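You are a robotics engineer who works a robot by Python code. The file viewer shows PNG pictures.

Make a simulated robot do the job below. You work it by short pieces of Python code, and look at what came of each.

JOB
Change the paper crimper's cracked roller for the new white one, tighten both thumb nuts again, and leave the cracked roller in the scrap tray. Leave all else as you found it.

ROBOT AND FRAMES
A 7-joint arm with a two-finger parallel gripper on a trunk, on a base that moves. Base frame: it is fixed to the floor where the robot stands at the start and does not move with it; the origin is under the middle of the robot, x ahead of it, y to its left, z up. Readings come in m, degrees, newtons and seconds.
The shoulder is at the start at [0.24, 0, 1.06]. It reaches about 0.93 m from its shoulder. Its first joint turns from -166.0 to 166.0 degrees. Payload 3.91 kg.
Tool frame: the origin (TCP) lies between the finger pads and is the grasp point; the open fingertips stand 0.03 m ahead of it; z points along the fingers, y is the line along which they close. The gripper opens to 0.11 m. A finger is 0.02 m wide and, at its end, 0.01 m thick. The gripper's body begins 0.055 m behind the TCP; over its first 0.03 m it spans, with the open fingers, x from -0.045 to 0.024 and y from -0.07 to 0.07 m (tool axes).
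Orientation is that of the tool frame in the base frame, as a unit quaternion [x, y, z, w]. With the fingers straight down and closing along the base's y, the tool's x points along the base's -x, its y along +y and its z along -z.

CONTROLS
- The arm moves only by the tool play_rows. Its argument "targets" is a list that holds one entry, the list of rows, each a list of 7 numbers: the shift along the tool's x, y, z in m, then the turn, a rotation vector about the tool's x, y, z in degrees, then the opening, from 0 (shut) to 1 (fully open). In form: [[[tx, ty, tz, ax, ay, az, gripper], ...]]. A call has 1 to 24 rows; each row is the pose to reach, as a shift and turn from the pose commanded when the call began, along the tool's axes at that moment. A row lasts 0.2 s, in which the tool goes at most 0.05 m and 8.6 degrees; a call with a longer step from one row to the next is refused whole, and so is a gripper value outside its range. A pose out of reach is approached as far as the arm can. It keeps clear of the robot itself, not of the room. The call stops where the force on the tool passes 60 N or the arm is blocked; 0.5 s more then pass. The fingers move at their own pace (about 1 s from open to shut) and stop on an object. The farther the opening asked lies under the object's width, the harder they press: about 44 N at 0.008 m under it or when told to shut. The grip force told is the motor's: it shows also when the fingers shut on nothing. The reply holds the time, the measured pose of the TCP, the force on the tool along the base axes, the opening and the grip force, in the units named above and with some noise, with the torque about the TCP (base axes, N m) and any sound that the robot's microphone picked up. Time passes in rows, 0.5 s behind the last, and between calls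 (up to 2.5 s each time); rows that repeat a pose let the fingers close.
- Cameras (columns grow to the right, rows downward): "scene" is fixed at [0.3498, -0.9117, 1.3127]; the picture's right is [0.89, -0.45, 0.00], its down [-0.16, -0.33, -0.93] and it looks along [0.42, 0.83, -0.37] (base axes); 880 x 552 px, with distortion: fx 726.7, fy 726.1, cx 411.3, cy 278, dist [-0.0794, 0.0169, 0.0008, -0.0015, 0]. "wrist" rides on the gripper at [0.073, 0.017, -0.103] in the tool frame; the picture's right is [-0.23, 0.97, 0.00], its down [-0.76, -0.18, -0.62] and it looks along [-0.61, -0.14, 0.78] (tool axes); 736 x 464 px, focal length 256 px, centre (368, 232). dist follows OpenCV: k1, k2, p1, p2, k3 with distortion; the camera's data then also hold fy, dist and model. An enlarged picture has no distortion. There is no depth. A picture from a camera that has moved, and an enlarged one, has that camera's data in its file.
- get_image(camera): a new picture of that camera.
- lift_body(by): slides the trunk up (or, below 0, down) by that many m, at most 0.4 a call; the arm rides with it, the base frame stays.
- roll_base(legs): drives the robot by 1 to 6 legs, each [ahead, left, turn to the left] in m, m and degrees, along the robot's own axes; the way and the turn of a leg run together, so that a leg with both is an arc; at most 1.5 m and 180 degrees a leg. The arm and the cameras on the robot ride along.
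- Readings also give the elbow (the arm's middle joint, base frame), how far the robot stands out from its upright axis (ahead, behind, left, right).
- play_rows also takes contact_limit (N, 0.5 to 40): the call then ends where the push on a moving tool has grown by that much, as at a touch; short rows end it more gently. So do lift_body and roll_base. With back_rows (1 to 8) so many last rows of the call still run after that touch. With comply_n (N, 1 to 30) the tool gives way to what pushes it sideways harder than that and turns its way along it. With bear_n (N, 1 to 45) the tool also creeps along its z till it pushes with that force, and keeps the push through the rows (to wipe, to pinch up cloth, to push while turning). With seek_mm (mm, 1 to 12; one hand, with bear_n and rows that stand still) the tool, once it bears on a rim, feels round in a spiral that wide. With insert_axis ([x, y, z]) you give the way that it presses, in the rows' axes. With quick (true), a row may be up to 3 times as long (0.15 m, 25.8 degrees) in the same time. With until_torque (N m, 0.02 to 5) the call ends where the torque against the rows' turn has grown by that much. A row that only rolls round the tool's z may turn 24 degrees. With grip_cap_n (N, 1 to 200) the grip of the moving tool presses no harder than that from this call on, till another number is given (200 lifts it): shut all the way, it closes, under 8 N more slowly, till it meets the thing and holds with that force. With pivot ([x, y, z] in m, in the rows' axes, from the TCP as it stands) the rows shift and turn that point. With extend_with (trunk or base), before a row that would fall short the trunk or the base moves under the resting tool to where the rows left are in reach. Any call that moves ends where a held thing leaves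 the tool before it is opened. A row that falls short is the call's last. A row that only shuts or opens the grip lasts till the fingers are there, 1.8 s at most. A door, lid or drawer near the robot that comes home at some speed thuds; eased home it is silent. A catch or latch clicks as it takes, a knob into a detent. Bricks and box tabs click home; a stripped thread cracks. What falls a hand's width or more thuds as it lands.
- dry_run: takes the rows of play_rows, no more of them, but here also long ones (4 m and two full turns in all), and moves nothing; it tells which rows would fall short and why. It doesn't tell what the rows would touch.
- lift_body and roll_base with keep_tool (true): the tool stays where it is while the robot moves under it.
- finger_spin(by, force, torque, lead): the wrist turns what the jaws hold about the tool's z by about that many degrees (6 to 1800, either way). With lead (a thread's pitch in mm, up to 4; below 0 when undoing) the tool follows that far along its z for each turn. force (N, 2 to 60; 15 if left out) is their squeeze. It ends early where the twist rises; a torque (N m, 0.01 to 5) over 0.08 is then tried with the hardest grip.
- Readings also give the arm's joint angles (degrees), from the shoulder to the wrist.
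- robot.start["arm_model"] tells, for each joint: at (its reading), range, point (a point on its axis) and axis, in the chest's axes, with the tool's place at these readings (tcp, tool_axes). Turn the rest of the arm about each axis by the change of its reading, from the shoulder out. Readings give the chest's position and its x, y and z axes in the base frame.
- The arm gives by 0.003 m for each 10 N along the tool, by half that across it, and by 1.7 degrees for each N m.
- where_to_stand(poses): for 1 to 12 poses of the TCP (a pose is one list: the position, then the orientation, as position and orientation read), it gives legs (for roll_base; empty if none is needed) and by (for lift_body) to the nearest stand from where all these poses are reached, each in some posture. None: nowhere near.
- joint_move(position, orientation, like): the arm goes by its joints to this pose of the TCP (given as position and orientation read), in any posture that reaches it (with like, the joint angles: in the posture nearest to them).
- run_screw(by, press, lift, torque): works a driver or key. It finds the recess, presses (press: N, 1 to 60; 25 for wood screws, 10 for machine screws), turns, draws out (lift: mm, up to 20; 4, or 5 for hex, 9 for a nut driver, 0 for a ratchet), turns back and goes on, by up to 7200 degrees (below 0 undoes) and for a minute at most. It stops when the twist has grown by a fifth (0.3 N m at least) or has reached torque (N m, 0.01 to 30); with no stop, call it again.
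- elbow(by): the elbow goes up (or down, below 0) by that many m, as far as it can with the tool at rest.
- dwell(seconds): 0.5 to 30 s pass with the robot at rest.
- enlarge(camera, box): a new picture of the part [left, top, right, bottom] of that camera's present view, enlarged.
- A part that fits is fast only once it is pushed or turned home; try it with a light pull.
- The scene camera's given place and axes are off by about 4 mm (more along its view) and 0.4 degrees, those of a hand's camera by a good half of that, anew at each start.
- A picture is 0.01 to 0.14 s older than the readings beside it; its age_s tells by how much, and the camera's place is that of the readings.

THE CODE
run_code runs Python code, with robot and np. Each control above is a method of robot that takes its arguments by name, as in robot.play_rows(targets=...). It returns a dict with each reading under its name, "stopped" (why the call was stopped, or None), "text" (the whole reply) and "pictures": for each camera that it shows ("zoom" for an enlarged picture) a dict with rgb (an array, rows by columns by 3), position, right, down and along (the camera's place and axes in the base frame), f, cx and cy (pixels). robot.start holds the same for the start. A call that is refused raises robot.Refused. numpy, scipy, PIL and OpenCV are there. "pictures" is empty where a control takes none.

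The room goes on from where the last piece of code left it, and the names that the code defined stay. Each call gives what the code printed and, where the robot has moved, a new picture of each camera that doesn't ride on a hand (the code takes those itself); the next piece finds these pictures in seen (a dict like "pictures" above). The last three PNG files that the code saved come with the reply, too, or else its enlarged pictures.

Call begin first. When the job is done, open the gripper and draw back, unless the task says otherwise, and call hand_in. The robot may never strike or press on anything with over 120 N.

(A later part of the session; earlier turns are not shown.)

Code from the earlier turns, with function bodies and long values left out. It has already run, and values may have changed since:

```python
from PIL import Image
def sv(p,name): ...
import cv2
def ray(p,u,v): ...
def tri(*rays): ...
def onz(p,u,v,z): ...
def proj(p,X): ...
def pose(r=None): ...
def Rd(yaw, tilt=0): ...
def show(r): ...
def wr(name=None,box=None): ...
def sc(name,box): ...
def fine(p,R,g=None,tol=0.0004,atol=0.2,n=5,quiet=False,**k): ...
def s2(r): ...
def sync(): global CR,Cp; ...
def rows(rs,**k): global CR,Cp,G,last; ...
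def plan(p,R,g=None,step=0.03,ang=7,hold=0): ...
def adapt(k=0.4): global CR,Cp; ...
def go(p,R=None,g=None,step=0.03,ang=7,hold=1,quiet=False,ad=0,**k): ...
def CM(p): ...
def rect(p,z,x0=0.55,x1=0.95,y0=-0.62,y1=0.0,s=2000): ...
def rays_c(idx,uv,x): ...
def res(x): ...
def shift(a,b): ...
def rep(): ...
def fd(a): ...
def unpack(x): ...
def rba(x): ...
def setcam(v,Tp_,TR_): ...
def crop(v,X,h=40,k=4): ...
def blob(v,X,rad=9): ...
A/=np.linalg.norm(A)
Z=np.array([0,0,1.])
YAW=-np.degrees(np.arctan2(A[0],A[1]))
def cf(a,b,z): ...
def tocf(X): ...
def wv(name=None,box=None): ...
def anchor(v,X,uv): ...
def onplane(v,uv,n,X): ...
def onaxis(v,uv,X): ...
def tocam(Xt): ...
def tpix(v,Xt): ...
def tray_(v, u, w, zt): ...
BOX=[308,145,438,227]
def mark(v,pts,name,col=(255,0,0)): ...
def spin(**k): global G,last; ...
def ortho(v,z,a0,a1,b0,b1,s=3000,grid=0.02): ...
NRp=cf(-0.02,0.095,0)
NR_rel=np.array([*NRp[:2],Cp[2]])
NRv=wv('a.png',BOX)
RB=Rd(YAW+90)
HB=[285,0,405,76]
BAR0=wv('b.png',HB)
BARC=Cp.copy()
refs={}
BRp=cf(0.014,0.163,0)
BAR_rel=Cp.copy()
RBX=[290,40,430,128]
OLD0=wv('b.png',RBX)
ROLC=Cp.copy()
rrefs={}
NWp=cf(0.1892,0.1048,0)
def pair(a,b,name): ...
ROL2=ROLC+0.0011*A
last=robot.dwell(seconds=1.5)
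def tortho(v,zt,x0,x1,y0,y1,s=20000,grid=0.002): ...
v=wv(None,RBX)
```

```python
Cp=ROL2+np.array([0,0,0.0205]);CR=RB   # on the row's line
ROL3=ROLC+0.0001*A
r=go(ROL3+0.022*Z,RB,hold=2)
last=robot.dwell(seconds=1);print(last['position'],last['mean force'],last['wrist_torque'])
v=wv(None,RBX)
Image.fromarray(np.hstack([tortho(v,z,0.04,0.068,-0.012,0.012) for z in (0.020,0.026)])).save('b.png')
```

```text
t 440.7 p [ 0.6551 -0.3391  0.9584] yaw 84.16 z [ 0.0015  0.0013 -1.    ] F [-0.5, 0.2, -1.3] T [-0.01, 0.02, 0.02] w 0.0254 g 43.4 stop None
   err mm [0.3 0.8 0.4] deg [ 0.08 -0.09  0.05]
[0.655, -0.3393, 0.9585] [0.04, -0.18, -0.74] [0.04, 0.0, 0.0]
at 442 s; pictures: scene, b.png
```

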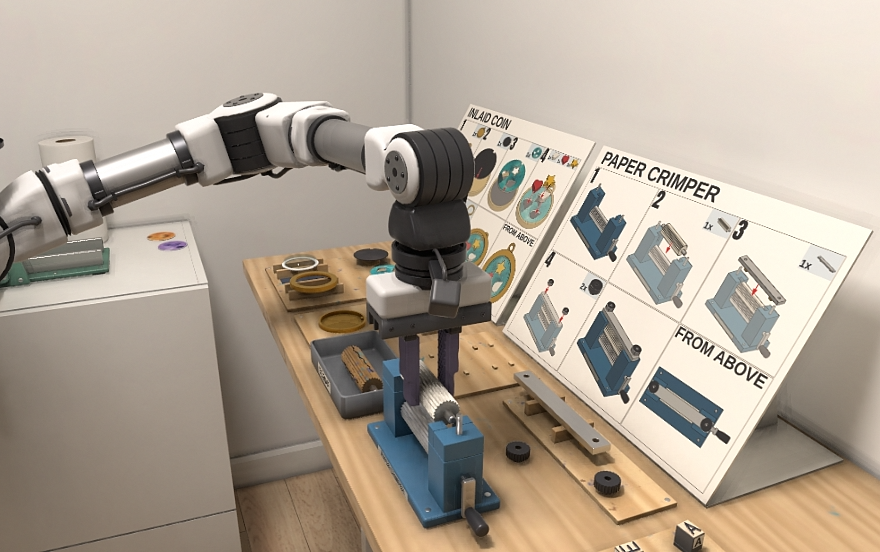

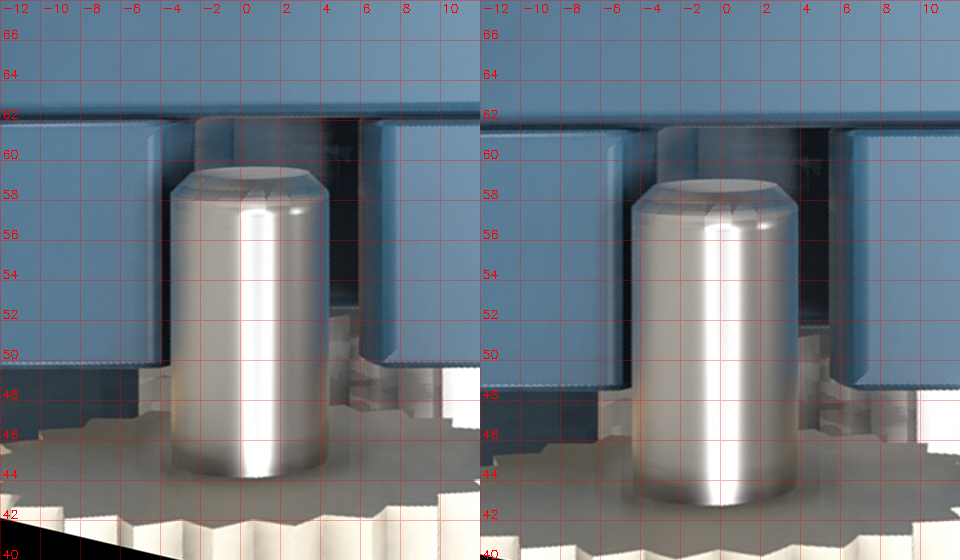

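```python
r=rows([[0.0012,0.0005,0,0,0,0,0]]*3);show(r)
v=wv(None,RBX)
Image.fromarray(np.hstack([tortho(v,z,0.04,0.068,-0.012,0.012) for z in (0.020,0.026)])).save('b.png')
```

```text
t 442.4 p [ 0.6545 -0.3408  0.9589] yaw 84.16 z [ 0.0027 -0.003  -1.    ] F [-0.4, 0.4, -1.3] T [0.04, -0.01, 0.0] w 0.0254 g 44.1 stop None
at 442 s; pictures: scene, b.png
```

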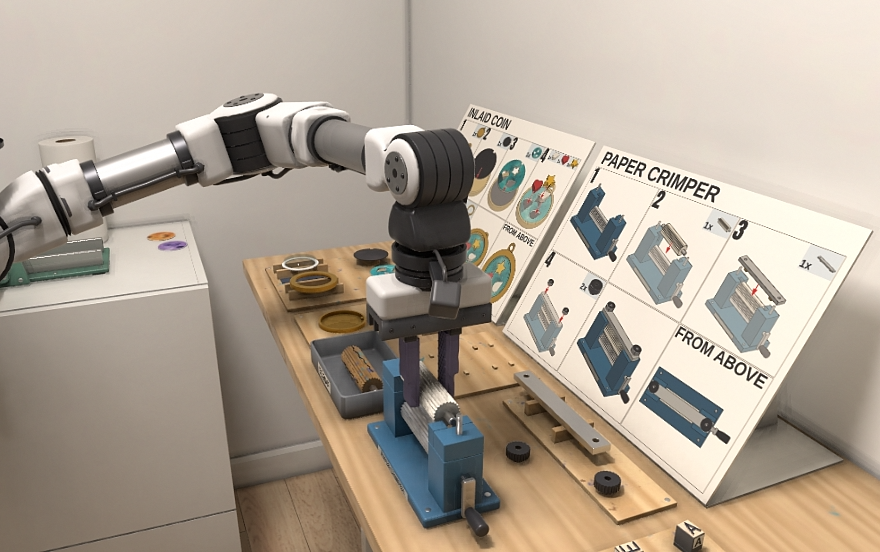

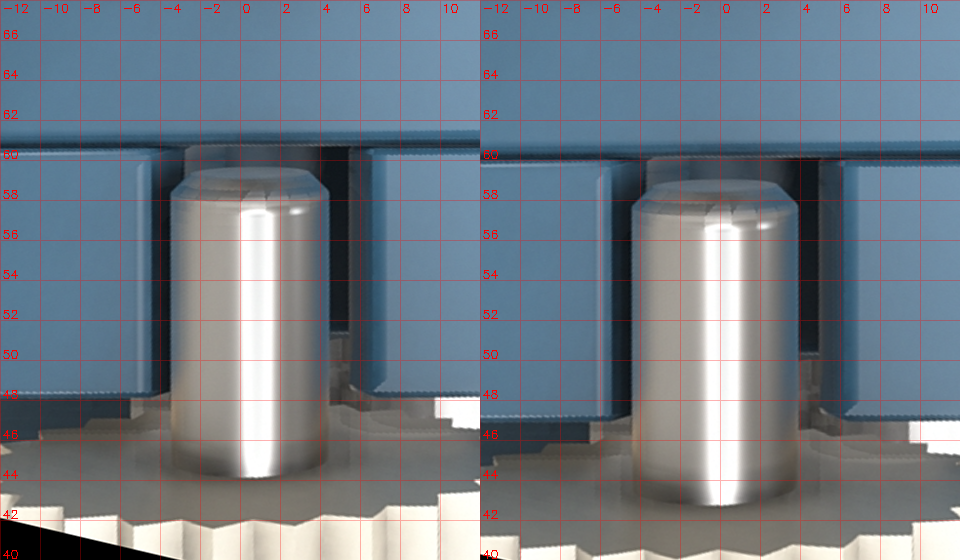

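```python
ROL4=np.array([*Cp[:2],0])
for z in (0.951,0.942):
    r=go(ROL4+z*Z,RB,step=0.001,contact_limit=4)
    print(r.get('mean force'))
    if r['stopped']: break
v=wv('a.png',RBX); s_=sc('c.png',[370,340,500,460])
```

```text
t 444.4 p [ 0.6545 -0.3398  0.9523] yaw 84.16 z [ 0.  0. -1.] F [0.9, 0.0, -0.9] T [0.02, 0.0, 0.08] w 0.0254 g 43.6 stop None
   err mm [0.3 1.2 1.3] deg [0.   0.   0.05]
None
t 446.8 p [ 0.6534 -0.3439  0.9425] yaw 84.16 z [ 0.  0. -1.] F [-0.1, 0.0, -1.0] T [0.0, -0.05, 0.02] w 0.0254 g 43.8 stop None
   err mm [-0.8 -2.9  0.5] deg [0.   0.   0.05]
None
at 447 s; pictures: scene, a.png, c.png
```

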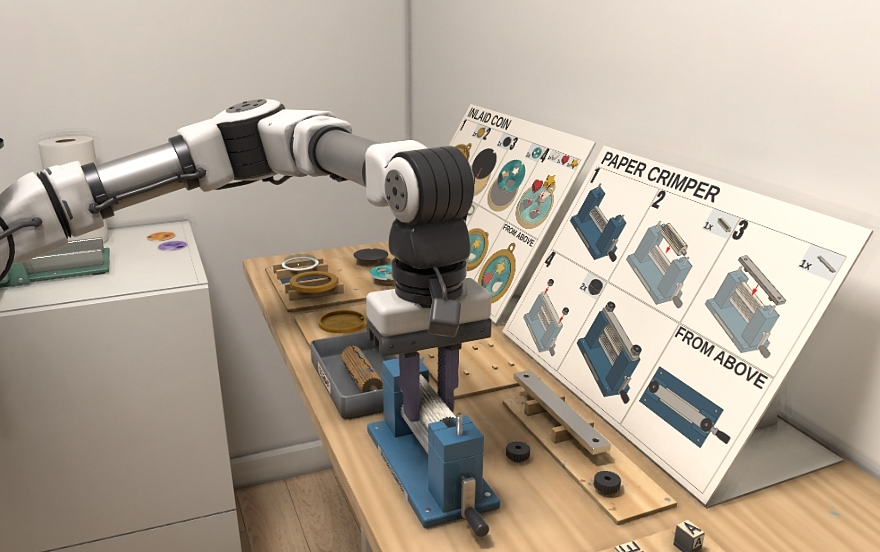

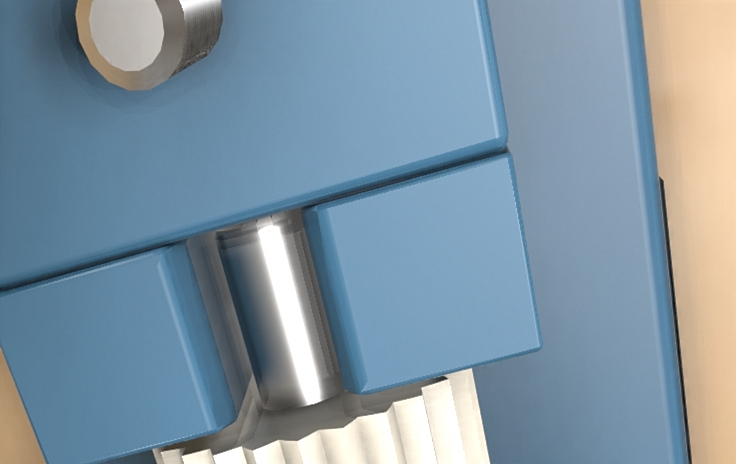

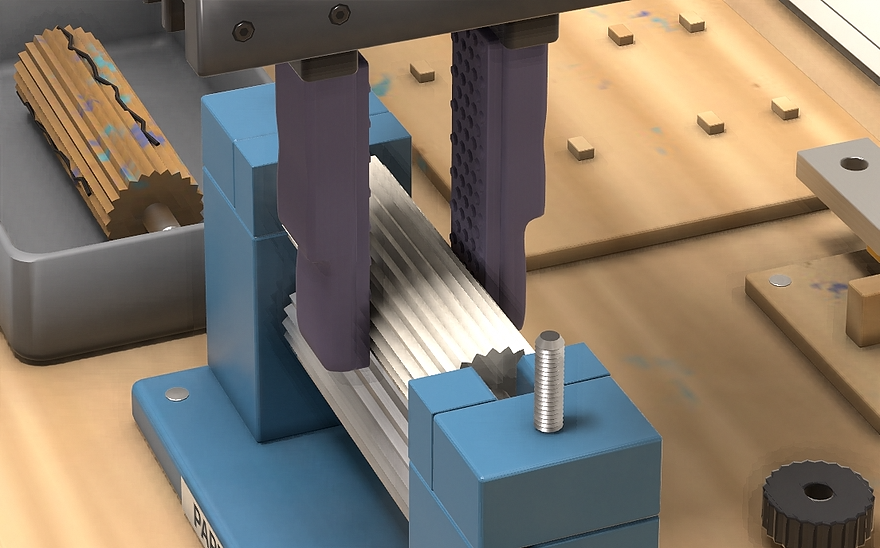

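```python
r=go(ROL4+0.931*Z,RB,step=0.0007,hold=0,contact_limit=4)
last=robot.dwell(seconds=1);print(last['position'],last['mean force'],last['wrist_torque'])
v=wv(None,RBX);pair(v,OLD0,'a.png')
```

```text
t 449.1 p [ 0.6542 -0.3421  0.9395] yaw 84.16 z [-0.0015 -0.0013 -1.    ] F [-0.4, -0.2, 0.4] T [0.08, 0.0, -0.03] w 0.0254 g 44.2 stop stopped in row 9: the force on the tool changed by as much as was asked; the commanded pose now lies on the row's line, as far along as the tool got
   err mm [ 0.  -1.1  8.5] deg [-0.08  0.09  0.05]
[0.6542, -0.3421, 0.9395] [0.38, 0.18, 0.19] [0.05, 0.02, 0.0]
at 450 s; pictures: scene, a.png
```

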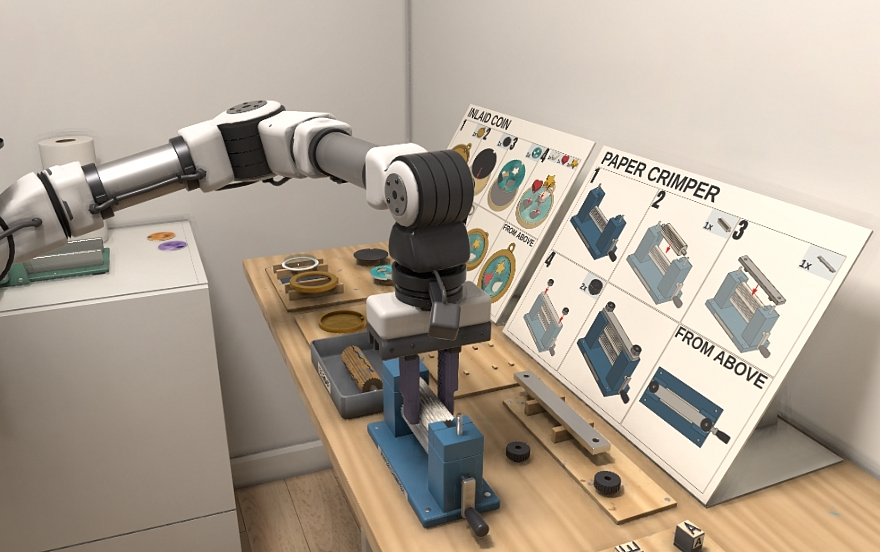

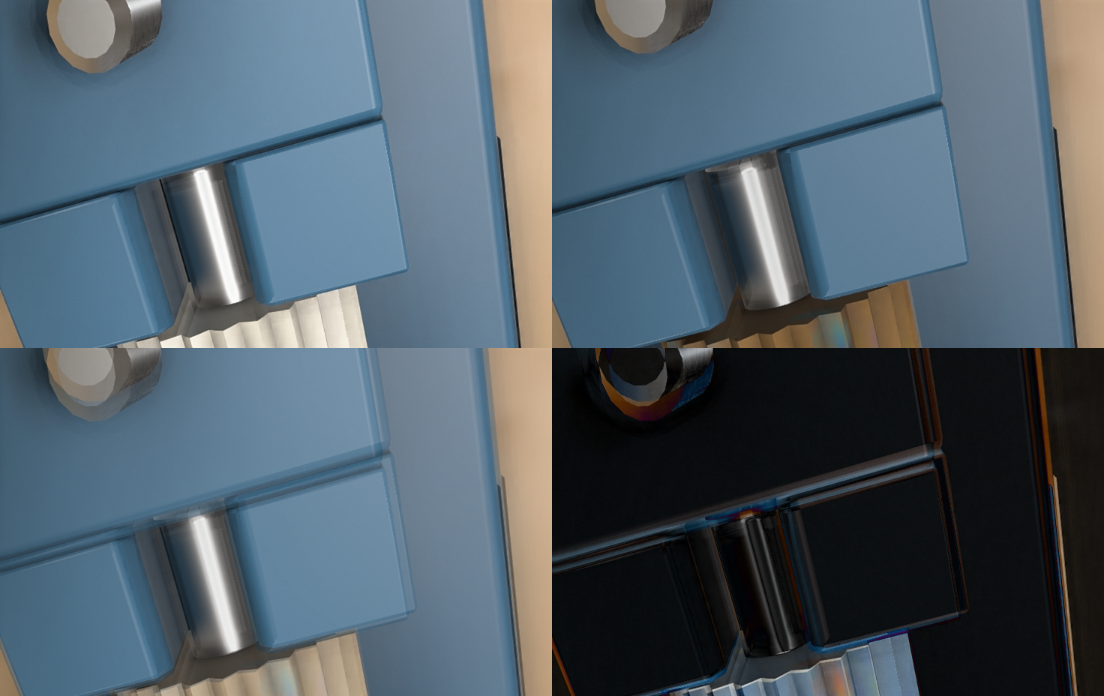

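```python
Cp=np.array([*ROL4[:2],0.9372]);CR=RB
for i in range(4):
    r=rows([[0,0,0.0005,0,0,0,0]]*3); print(Cp[2],r['position'],r.get('mean force'),r['wrist_torque'])
    if r.get('mean force',r['force'])[2]>3: break
r=rows([[0,0,0,0,0,0,0.27]]*2+[[0,0,0,0,0,0,0.40]]*3);show(r)
v=wv(None,RBX);pair(v,OLD0,'a.png')
go(ROL4+0.975*Z,RB,step=0.008)
go(cf(0,0,1.01),RB,g=0.5,ad=0.2)
K1n=wv('b.png',[230,0,530,290]); s_=sc('c.png',[370,340,500,460])
```

```text
0.9367000000000001 [0.6542, -0.3421, 0.9395] [0.7, -0.26, -0.24] [-0.05, 0.01, -0.04]
0.9362000000000001 [0.6542, -0.3421, 0.9395] [0.77, 0.48, 0.01] [0.06, 0.0, -0.02]
0.9357000000000002 [0.6542, -0.3421, 0.9395] [0.04, 0.24, 2.6] [0.18, -0.03, -0.04]
0.9352000000000003 [0.6542, -0.3421, 0.9395] [0.47, -0.08, 5.21] [-0.11, 0.0, -0.01]
t 455.5 p [ 0.6542 -0.342   0.9395] yaw 84.16 z [ 0.  0. -1.] F [0.4, -0.2, 0.2] T [-0.03, 0.03, -0.02] w 0.0436 g 0.1 stop None
t 456.9 p [ 0.6554 -0.3405  0.9768] yaw 84.16 z [-0.0015 -0.0013 -1.    ] F [0.1, 0.0, 0.4] T [0.0, -0.02, -0.02] w 0.0436 g 0.0 stop None
   err mm [1.2 0.5 1.8] deg [-0.08  0.09  0.05]
t 457.8 p [ 0.654  -0.3402  1.0117] yaw 84.16 z [ 0.  0. -1.] F [-0.1, 0.7, -0.1] T [0.03, 0.0, -0.01] w 0.0548 g 0.1 stop None
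   err mm [-0.8 -0.2  1.7] deg [0.   0.   0.05]
at 458 s; pictures: scene, a.png, b.png, c.png
```

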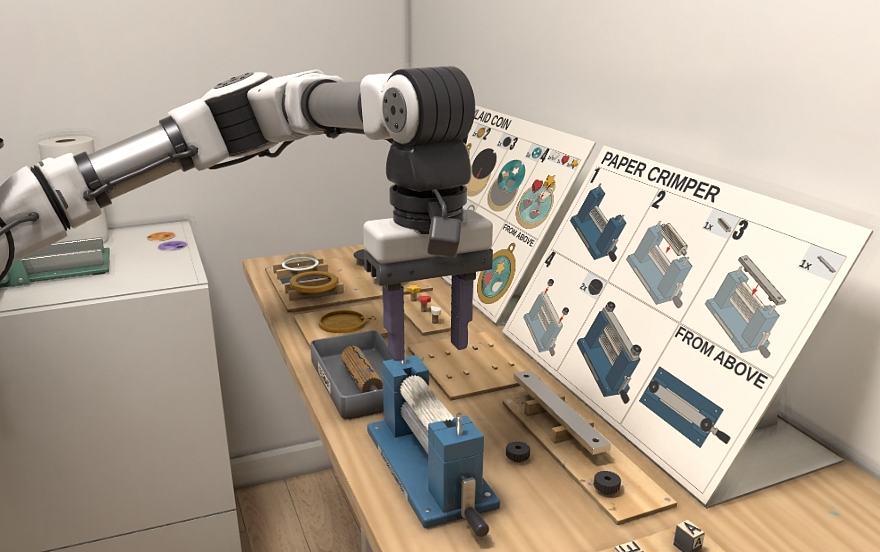

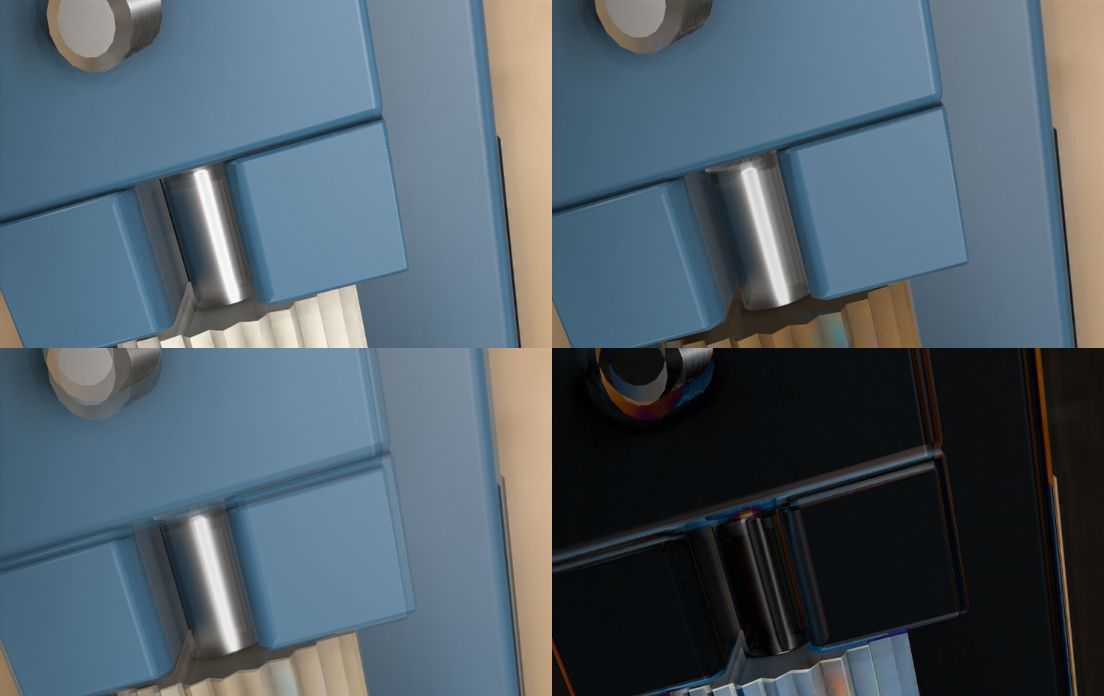

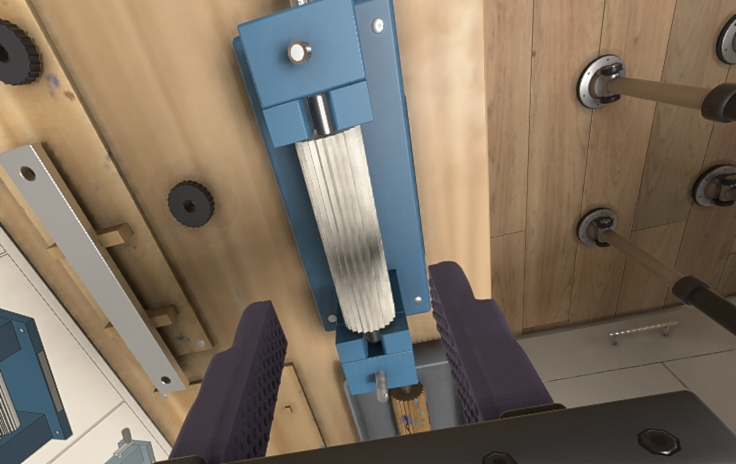

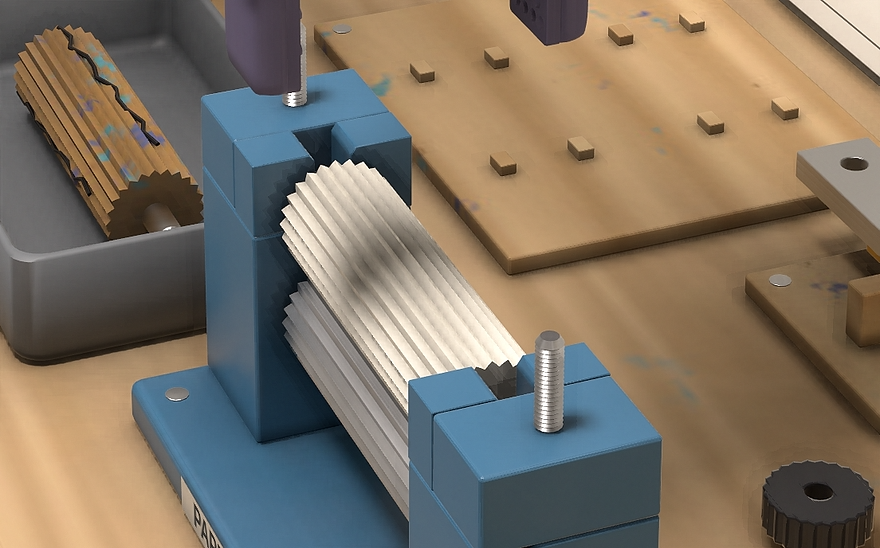

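```python
go(cf(0,0,1.03),RB,g=0.36,ad=0.2)
go(BRp+1.03*Z,RB,step=0.025,ad=0.2)
go(BRp+0.925*Z,RB,step=0.02,ad=0.2)
r=go(BAR_rel,RB,step=0.004,contact_limit=4)
v=wv(None,HB);pair(v,BAR0,'a.png')
```

```text
t 458.7 p [ 0.6538 -0.3408  1.0307] yaw 84.16 z [ 0.  0. -1.] F [-0.2, -0.3, 0.8] T [-0.03, -0.01, -0.03] w 0.0398 g 0.0 stop None
   err mm [-1.  -0.8  0.7] deg [0.   0.   0.05]
t 460.6 p [ 0.8182 -0.3403  1.0307] yaw 84.16 z [-0.0015 -0.0013 -1.    ] F [-0.3, 0.5, 0.1] T [0.01, 0.02, 0.0] w 0.0398 g 0.3 stop None
   err mm [-0.2  2.2  0.7] deg [-0.08  0.09  0.05]
t 462.2 p [ 0.8184 -0.3426  0.9246] yaw 84.25 z [-0.0028  0.0001 -1.    ] F [-0.5, -0.6, -0.2] T [-0.01, 0.02, 0.01] w 0.0398 g 0.1 stop None
   err mm [ 0.  -0.1 -0.4] deg [-0.16  0.01 -0.04]
t 464.2 p [ 0.8195 -0.3445  0.8939] yaw 84.25 z [-0.0015 -0.0013 -1.    ] F [0.5, -0.6, 0.0] T [0.01, -0.01, -0.02] w 0.0398 g 0.0 stop None
   err mm [ 1.1 -2.   0.8] deg [-0.08  0.08 -0.04]
at 464 s; pictures: scene, a.png
```

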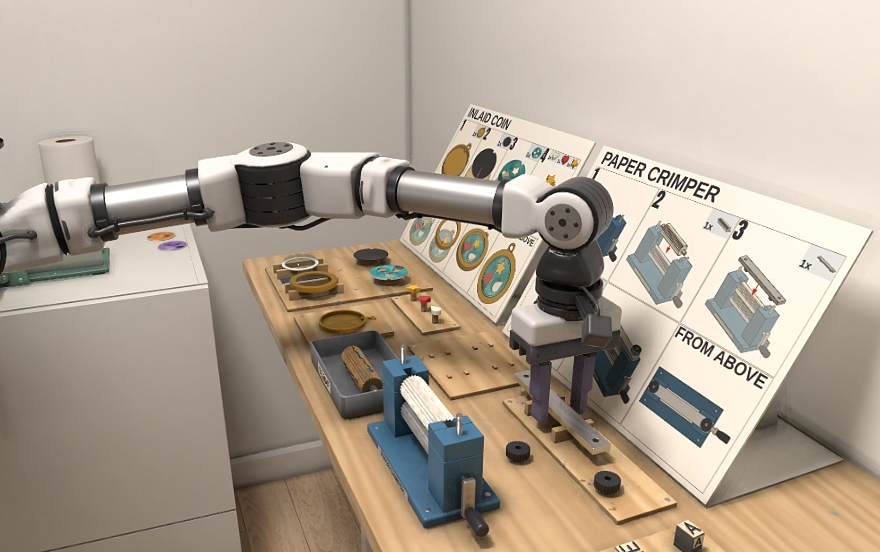

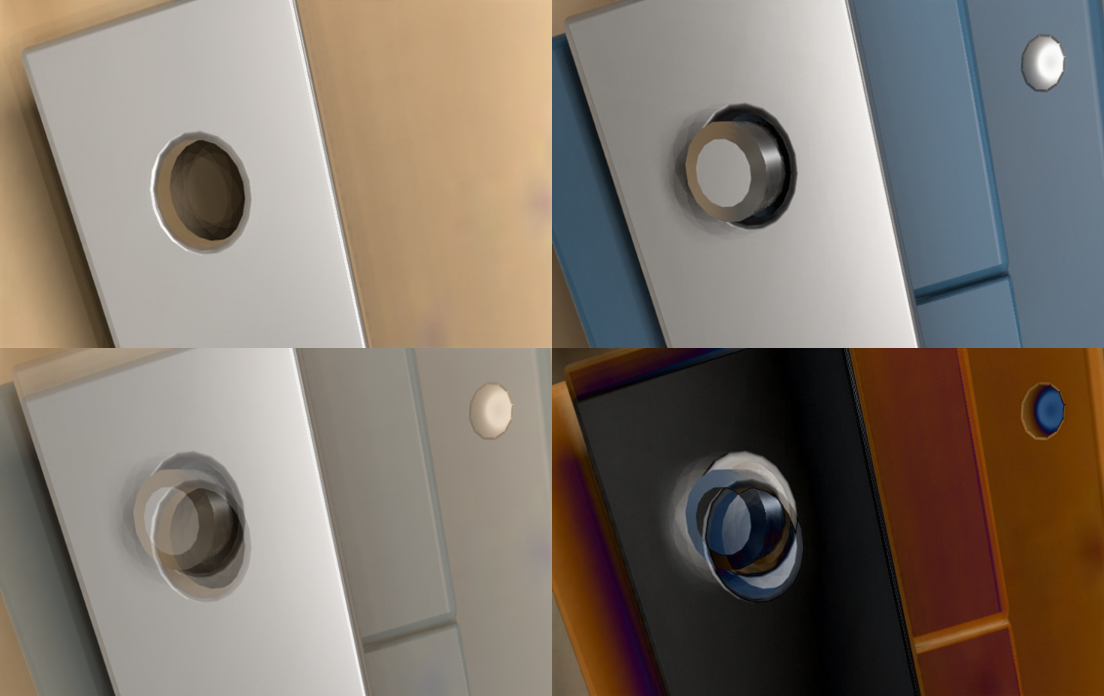

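```python
r=rows([[-0.0017,0,0,0,0,0,0.25]]*3)
r=rows([[0,0,0,0,0,0,0.0]]*4);show(r)
last=robot.dwell(seconds=0.6);print(last['mean force'],last['wrist_torque'])
c=Cp.copy()
r=go(c+0.015*Z,RB,step=0.003,contact_limit=8)
r=go(c+0.04*Z,RB,step=0.01)
BAR1=wv(None,HB);pair(BAR1,refs[0.034],'a.png')
```

```text
t 466.3 p [ 0.819  -0.3424  0.8939] yaw 84.25 z [-0.0015 -0.0013 -1.    ] F [0.0, 0.1, 0.6] T [0.03, 0.03, -0.01] w 0.0214 g 43.8 stop None
[0.51, -0.01, 0.06] [-0.02, 0.02, -0.03]
t 468.5 p [ 0.8195 -0.341   0.9078] yaw 84.16 z [-0.0015 -0.0013 -1.    ] F [0.2, 0.4, -2.2] T [0.02, -0.04, -0.03] w 0.0214 g 44.7 stop None
   err mm [ 1.  -0.2 -0.3] deg [-0.08  0.09  0.05]
t 469.5 p [ 0.8174 -0.3419  0.9354] yaw 84.16 z [-0.0015 -0.0013 -1.    ] F [-0.2, 0.8, -2.0] T [-0.02, 0.0, 0.02] w 0.0214 g 44.2 stop None
   err mm [-1.1 -1.1  2.3] deg [-0.08  0.09  0.05]
at 470 s; pictures: scene, a.png
```

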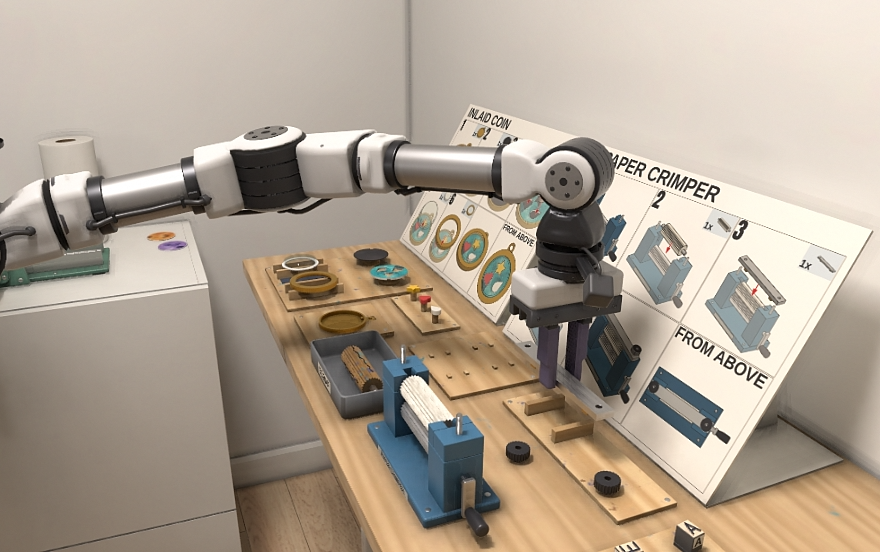

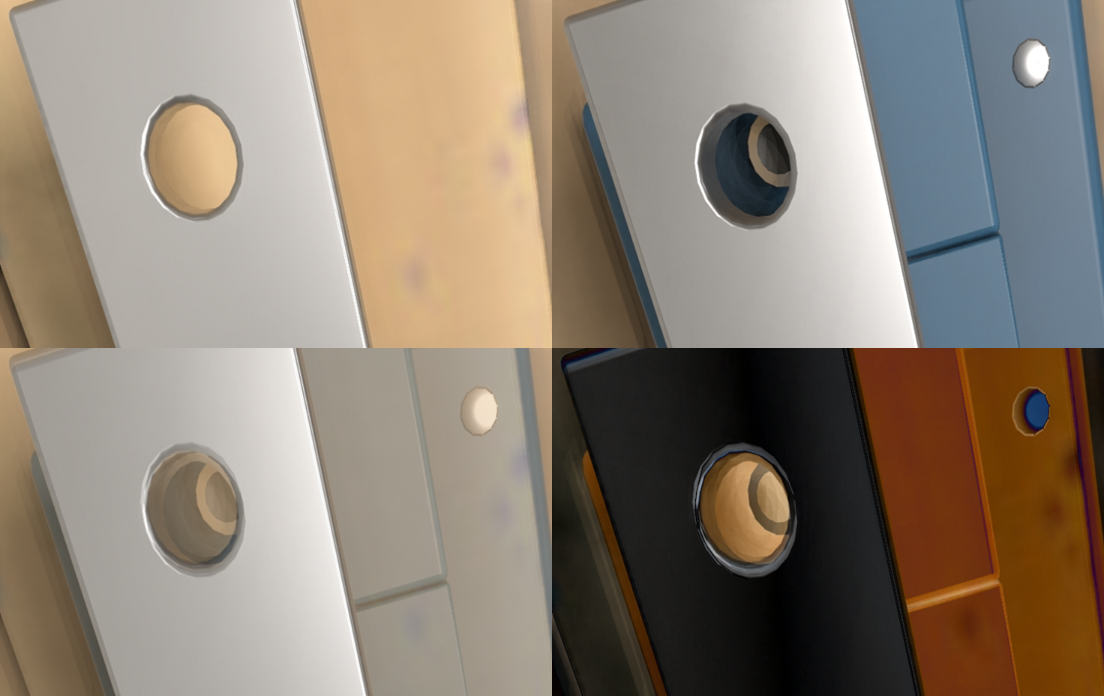

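```python
go(np.array([*Cp[:2],1.03]),RB,step=0.02)
BAR2=BARC+0.0005*A
go(np.array([*BAR2[:2],1.03]),RB,step=0.025,ad=0.2)
go(BAR2+0.045*Z,RB,step=0.01,ad=0.2)
r=go(BAR2+0.0245*Z,RB,step=0.002,contact_limit=3)
v=wv(None,HB);pair(v,refs[0.024],'a.png'); s_=sc('c.png',[370,330,500,450])
Image.fromarray(np.hstack([tortho(v,z,0.064,0.086,-0.012,0.012) for z in (0.0195,0.0304)])).save('b.png')
```

```text
t 471.1 p [ 0.8191 -0.3421  1.0307] yaw 84.09 z [-0.0015 -0.0013 -1.    ] F [0.2, 0.1, -1.9] T [-0.01, 0.0, 0.02] w 0.0214 g 44.2 stop None
   err mm [ 0.6 -1.3  0.7] deg [-0.08  0.08  0.12]
t 472.9 p [ 0.6568 -0.3388  1.0303] yaw 84.25 z [-0.0001 -0.0028 -1.    ] F [1.0, 0.9, -2.0] T [0.01, 0.01, 0.0] w 0.0214 g 43.9 stop None
   err mm [2.  0.7 0.3] deg [ 0.01  0.16 -0.04]
t 473.9 p [ 0.6547 -0.3402  1.0041] yaw 84.16 z [-0.0001 -0.0028 -1.    ] F [0.7, 0.6, -2.5] T [0.0, 0.0, -0.01] w 0.0214 g 43.4 stop None
   err mm [-0.1 -0.7 -0.4] deg [0.01 0.16 0.05]
t 476.5 p [ 0.6551 -0.3392  0.9835] yaw 84.16 z [-0.0015 -0.0013 -1.    ] F [-0.1, 0.2, -2.8] T [0.03, 0.01, 0.01] w 0.0214 g 43.9 stop None
   err mm [ 0.3  0.3 -0.5] deg [-0.08  0.09  0.05]
at 477 s; pictures: scene, a.png, c.png, b.png
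```

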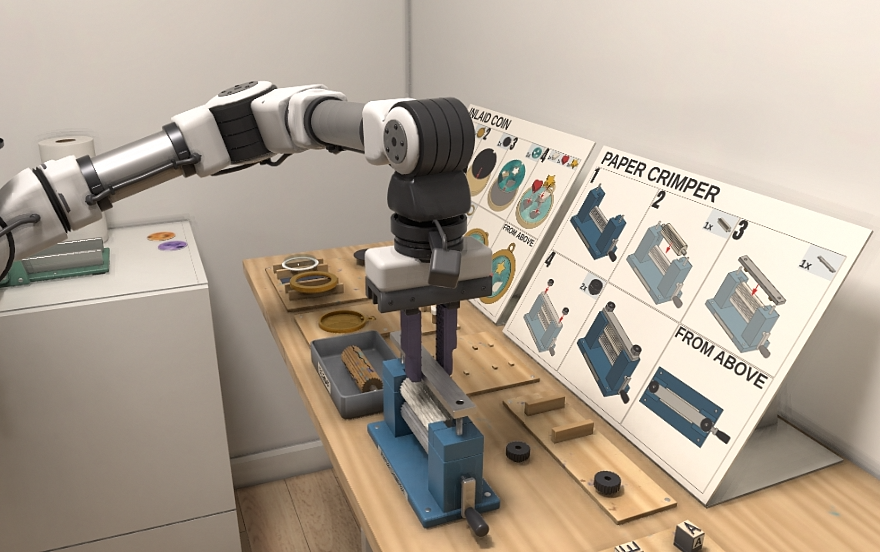

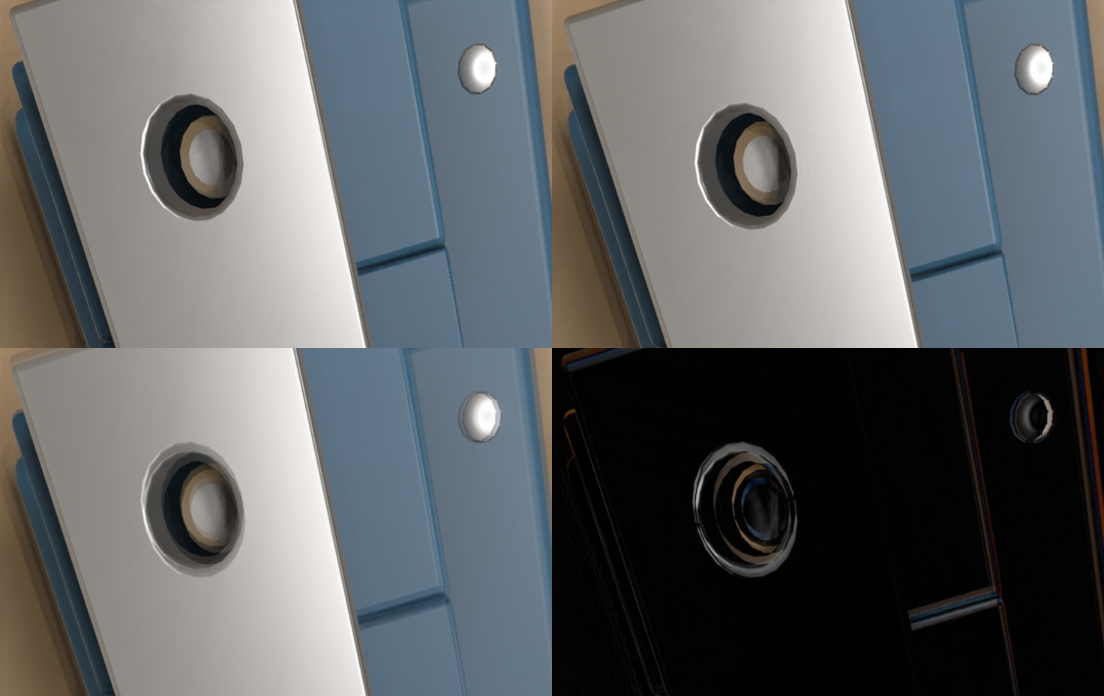

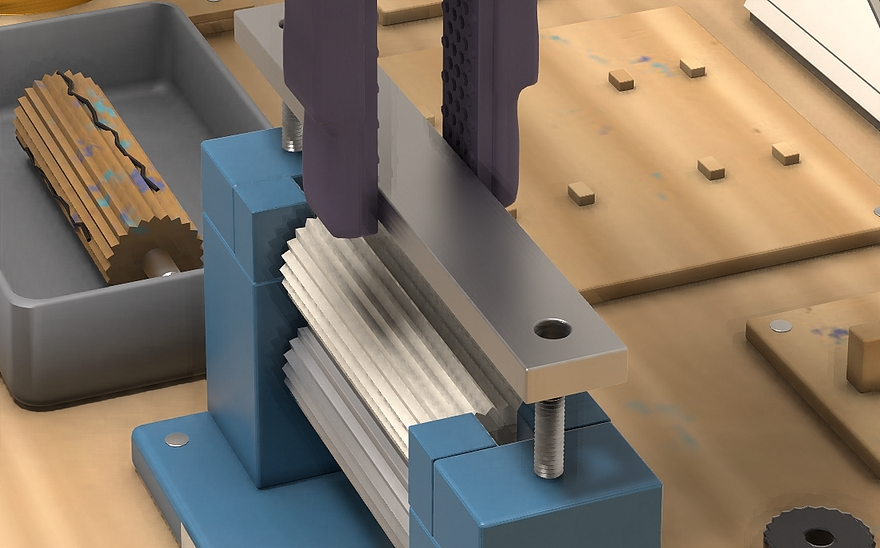

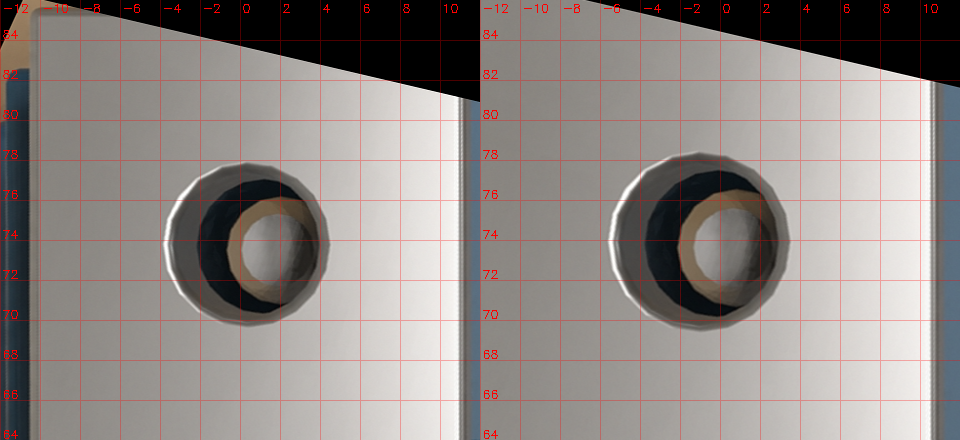

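```python
for dz in (0.014,0.004):
    r=go(BAR2+dz*Z,RB,step=0.001,contact_limit=4)
    if r['stopped']: break
else:
    r=go(BAR2-0.004*Z,RB,step=0.0007,hold=0,contact_limit=5)
last=robot.dwell(seconds=1);print(last['position'],last['mean force'],last['wrist_torque'])
v=wv(None,HB);pair(v,BAR0,'a.png'); s_=sc('c.png',[360,330,510,450])
```

```text
t 479.1 p [ 0.6544 -0.3396  0.9753] yaw 84.00 z [ 0.  0. -1.] F [-0.5, -0.9, -2.8] T [0.02, 0.01, 0.05] w 0.0214 g 43.0 stop None
   err mm [-0.4 -0.1  1.8] deg [0.   0.   0.21]
t 481.7 p [ 0.6545 -0.3392  0.9639] yaw 84.25 z [-0.0001 -0.0028 -1.    ] F [0.5, 0.1, -3.0] T [0.0, -0.02, 0.02] w 0.0214 g 43.9 stop None
   err mm [-0.3  0.3  0.4] deg [ 0.01  0.16 -0.04]
t 484.5 p [ 0.6554 -0.3407  0.96  ] yaw 84.25 z [-0.0001 -0.0028 -1.    ] F [0.7, 0.4, -3.2] T [0.03, 0.01, -0.02] w 0.0214 g 44.0 stop stopped in row 12: the force on the tool changed by as much as was asked; the commanded pose now lies on the row's line, as far along as the tool got
   err mm [ 0.6 -1.2  4.5] deg [ 0.01  0.16 -0.04]
[0.6555, -0.3408, 0.9601] [-0.11, 0.21, -2.36] [0.01, -0.01, 0.01]
at 486 s; pictures: scene, a.png, c.png
```

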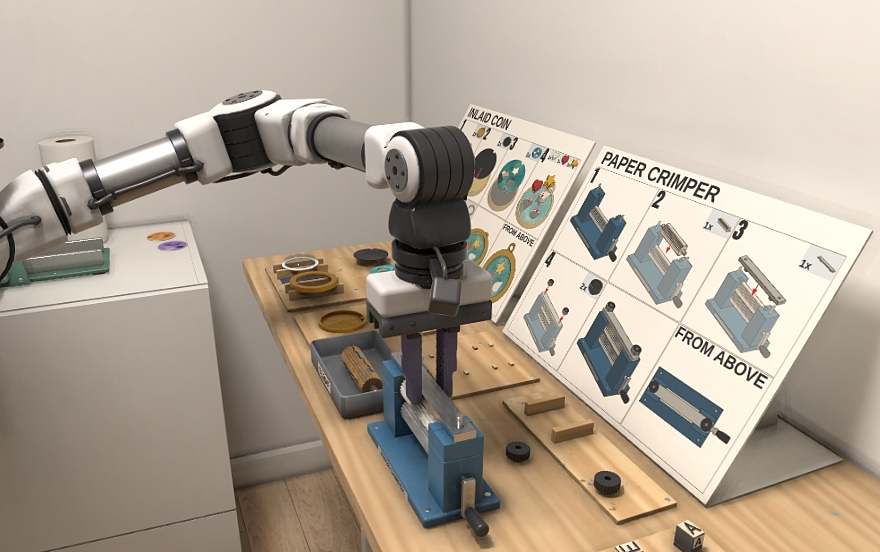

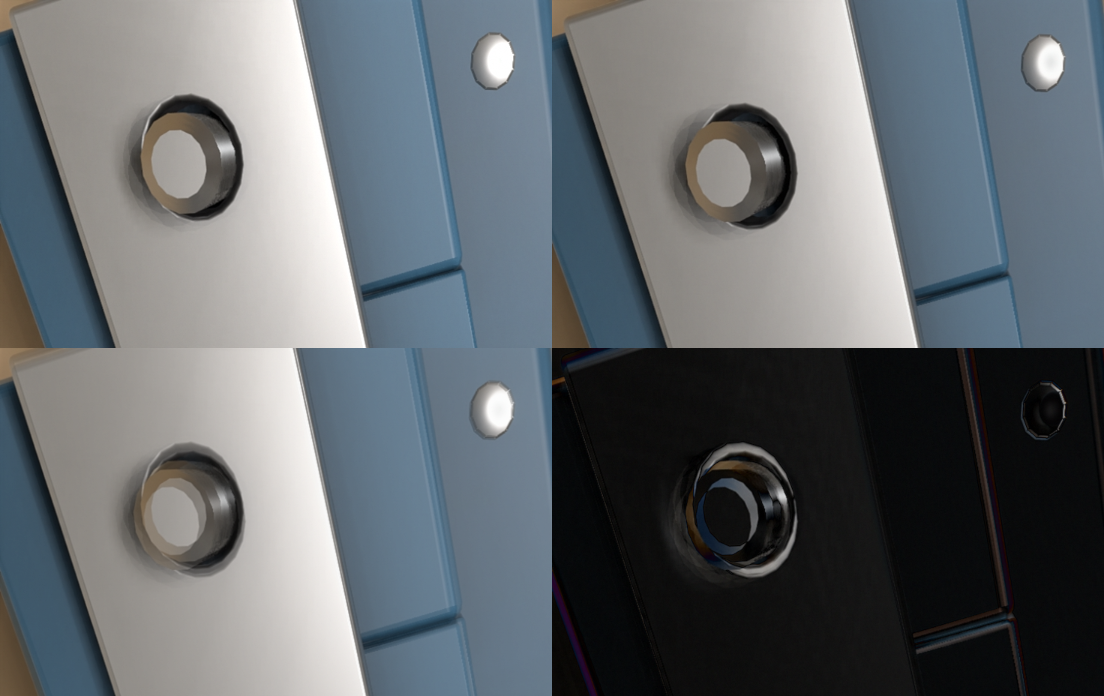

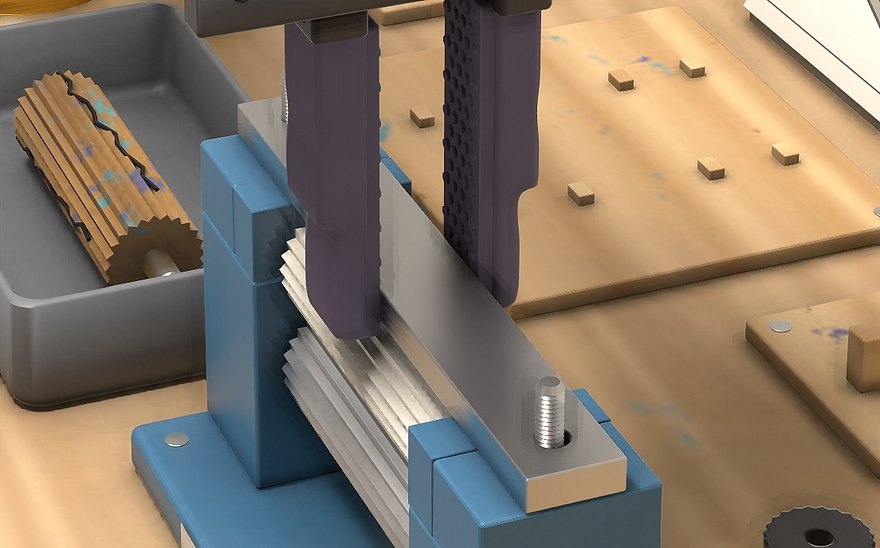

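```python
Cp=np.array([*BAR2[:2],0.9597]);CR=RB
r=rows([[0,0.0004,0,0,0,0,0]]*2)
for i in range(4):
    r=rows([[0,0,0.0004,0,0,0,0]]*3); print(Cp[2],r['position'],r.get('mean force'),r['wrist_torque'])
    if r.get('mean force',r['force'])[2]>0: break
r=rows([[0,0,0,0,0,0,0.23]]*2+[[0,0,0,0,0,0,0.36]]*3);show(r)
v=wv(None,HB);pair(v,BAR0,'a.png')
go(np.array([*Cp[:2],0.99]),RB,step=0.008)
go(cf(0,0,1.03),RB,ad=0.2)
s_=sc('c.png',[370,330,500,450])
RN=Rd(YAW)
go(NRp+1.03*Z,RN,ang=8,ad=0.2)
go(NRp+0.91*Z,RN,step=0.02,ad=0.2)
v=wv(None,BOX); mark(v,tpix(v,[0,0,v['T'][0][2]-(NR_rel[2]-0.0182)]),'b.png')
```

```text
0.9593 [0.6552, -0.3398, 0.961] [0.67, -0.35, -0.19] [0.03, 0.02, 0.0]
0.9589000000000001 [0.6551, -0.3398, 0.961] [0.23, -0.29, -0.36] [0.0, 0.01, 0.02]
0.9585000000000001 [0.6551, -0.3398, 0.961] [0.0, -0.19, 0.22] [-0.01, -0.01, -0.02]
t 489.7 p [ 0.6544 -0.3396  0.959 ] yaw 84.25 z [-0.0001 -0.0028 -1.    ] F [-0.3, -0.9, -0.3] T [-0.01, 0.01, -0.01] w 0.0397 g 0.0 stop None
t 490.9 p [ 0.6546 -0.3388  0.9907] yaw 84.25 z [-0.0001 -0.0028 -1.    ] F [-0.1, 1.0, 0.7] T [-0.02, -0.01, -0.03] w 0.0397 g 0.1 stop None
   err mm [0.2 0.7 0.7] deg [ 0.01  0.16 -0.04]
t 491.9 p [ 0.6554 -0.3414  1.0289] yaw 84.25 z [-0.0001 -0.0028 -1.    ] F [0.0, -1.2, 1.1] T [0.01, 0.02, 0.03] w 0.0397 g 0.0 stop None
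   err mm [ 0.6 -1.4 -1.1] deg [ 0.01  0.16 -0.04]
t 494.9 p [ 0.7477 -0.37    1.0308] yaw -5.96 z [ 0.0003  0.006  -1.    ] F [0.0, 0.4, -0.4] T [0.02, 0.0, 0.03] w 0.0397 g 0.1 stop None
   err mm [ 0.4 -0.5  0.8] deg [-0.34  0.02  0.17]
t 496.7 p [ 0.7467 -0.3691  0.9094] yaw -5.73 z [-0.0022 -0.0039 -1.    ] F [0.6, -0.1, 0.3] T [0.01, 0.01, 0.04] w 0.0397 g 0.2 stop None
   err mm [-0.6  0.4 -0.6] deg [ 0.23  0.1  -0.06]
at 497 s; pictures: scene, a.png, c.png, b.png
```

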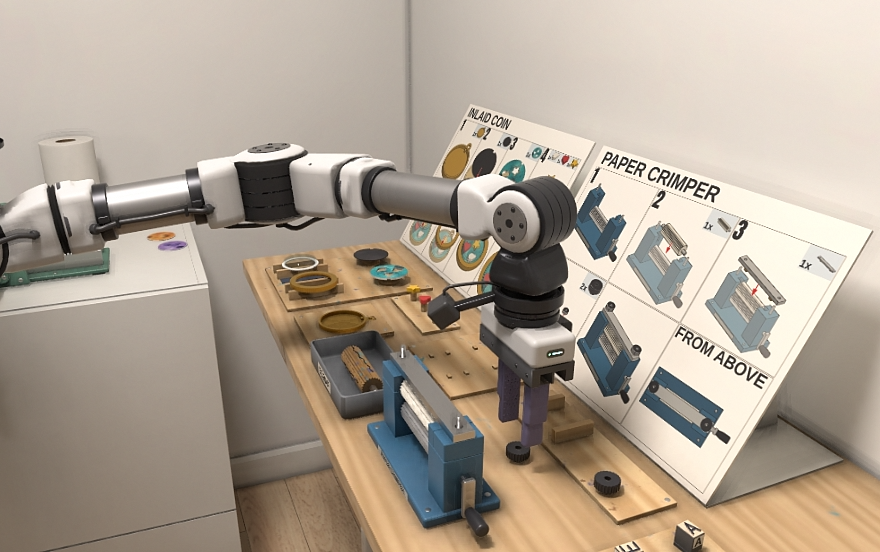

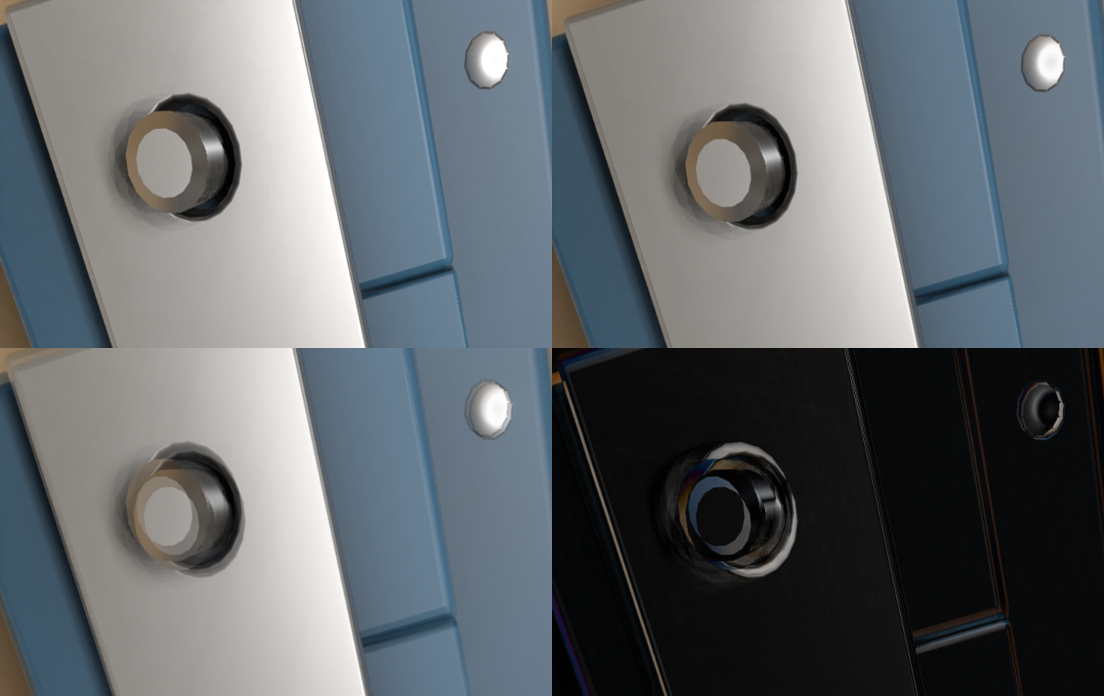

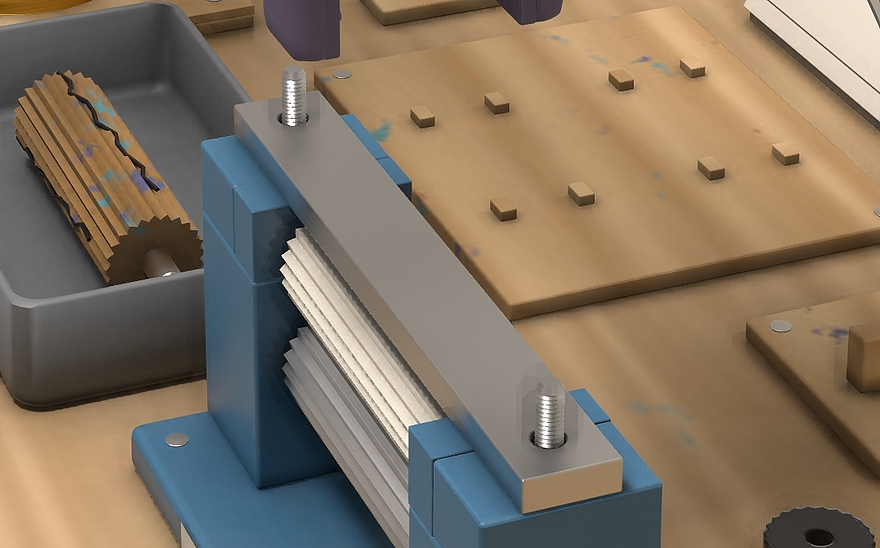

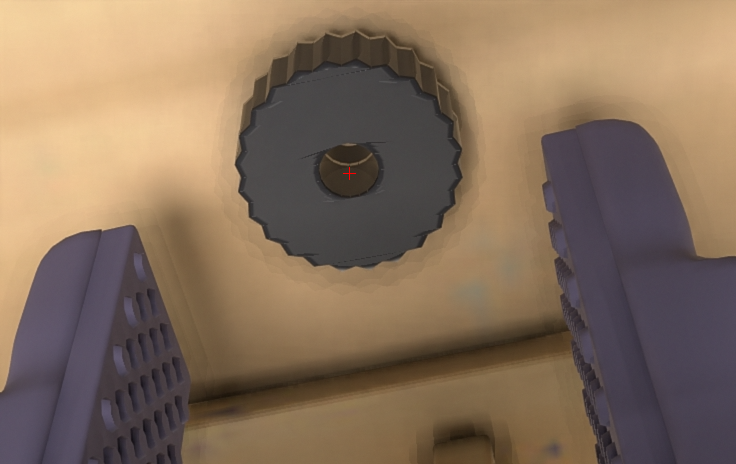

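```python
r=go(NR_rel-0.0003*Z,RN,step=0.004,contact_limit=4)
r=rows([[0,0,0,0,0,0,0.29]]*2)
v=wv(None,BOX);pair(v,NRv,'a.png')
```

```text
t 499.0 p [ 0.7467 -0.3702  0.8773] yaw -5.73 z [-0.0021 -0.0019 -1.    ] F [0.2, 0.2, -0.1] T [-0.01, -0.01, -0.04] w 0.0397 g 0.1 stop None
   err mm [-0.6 -0.7  0.1] deg [ 0.12  0.11 -0.06]
at 500 s; pictures: scene, a.png
```

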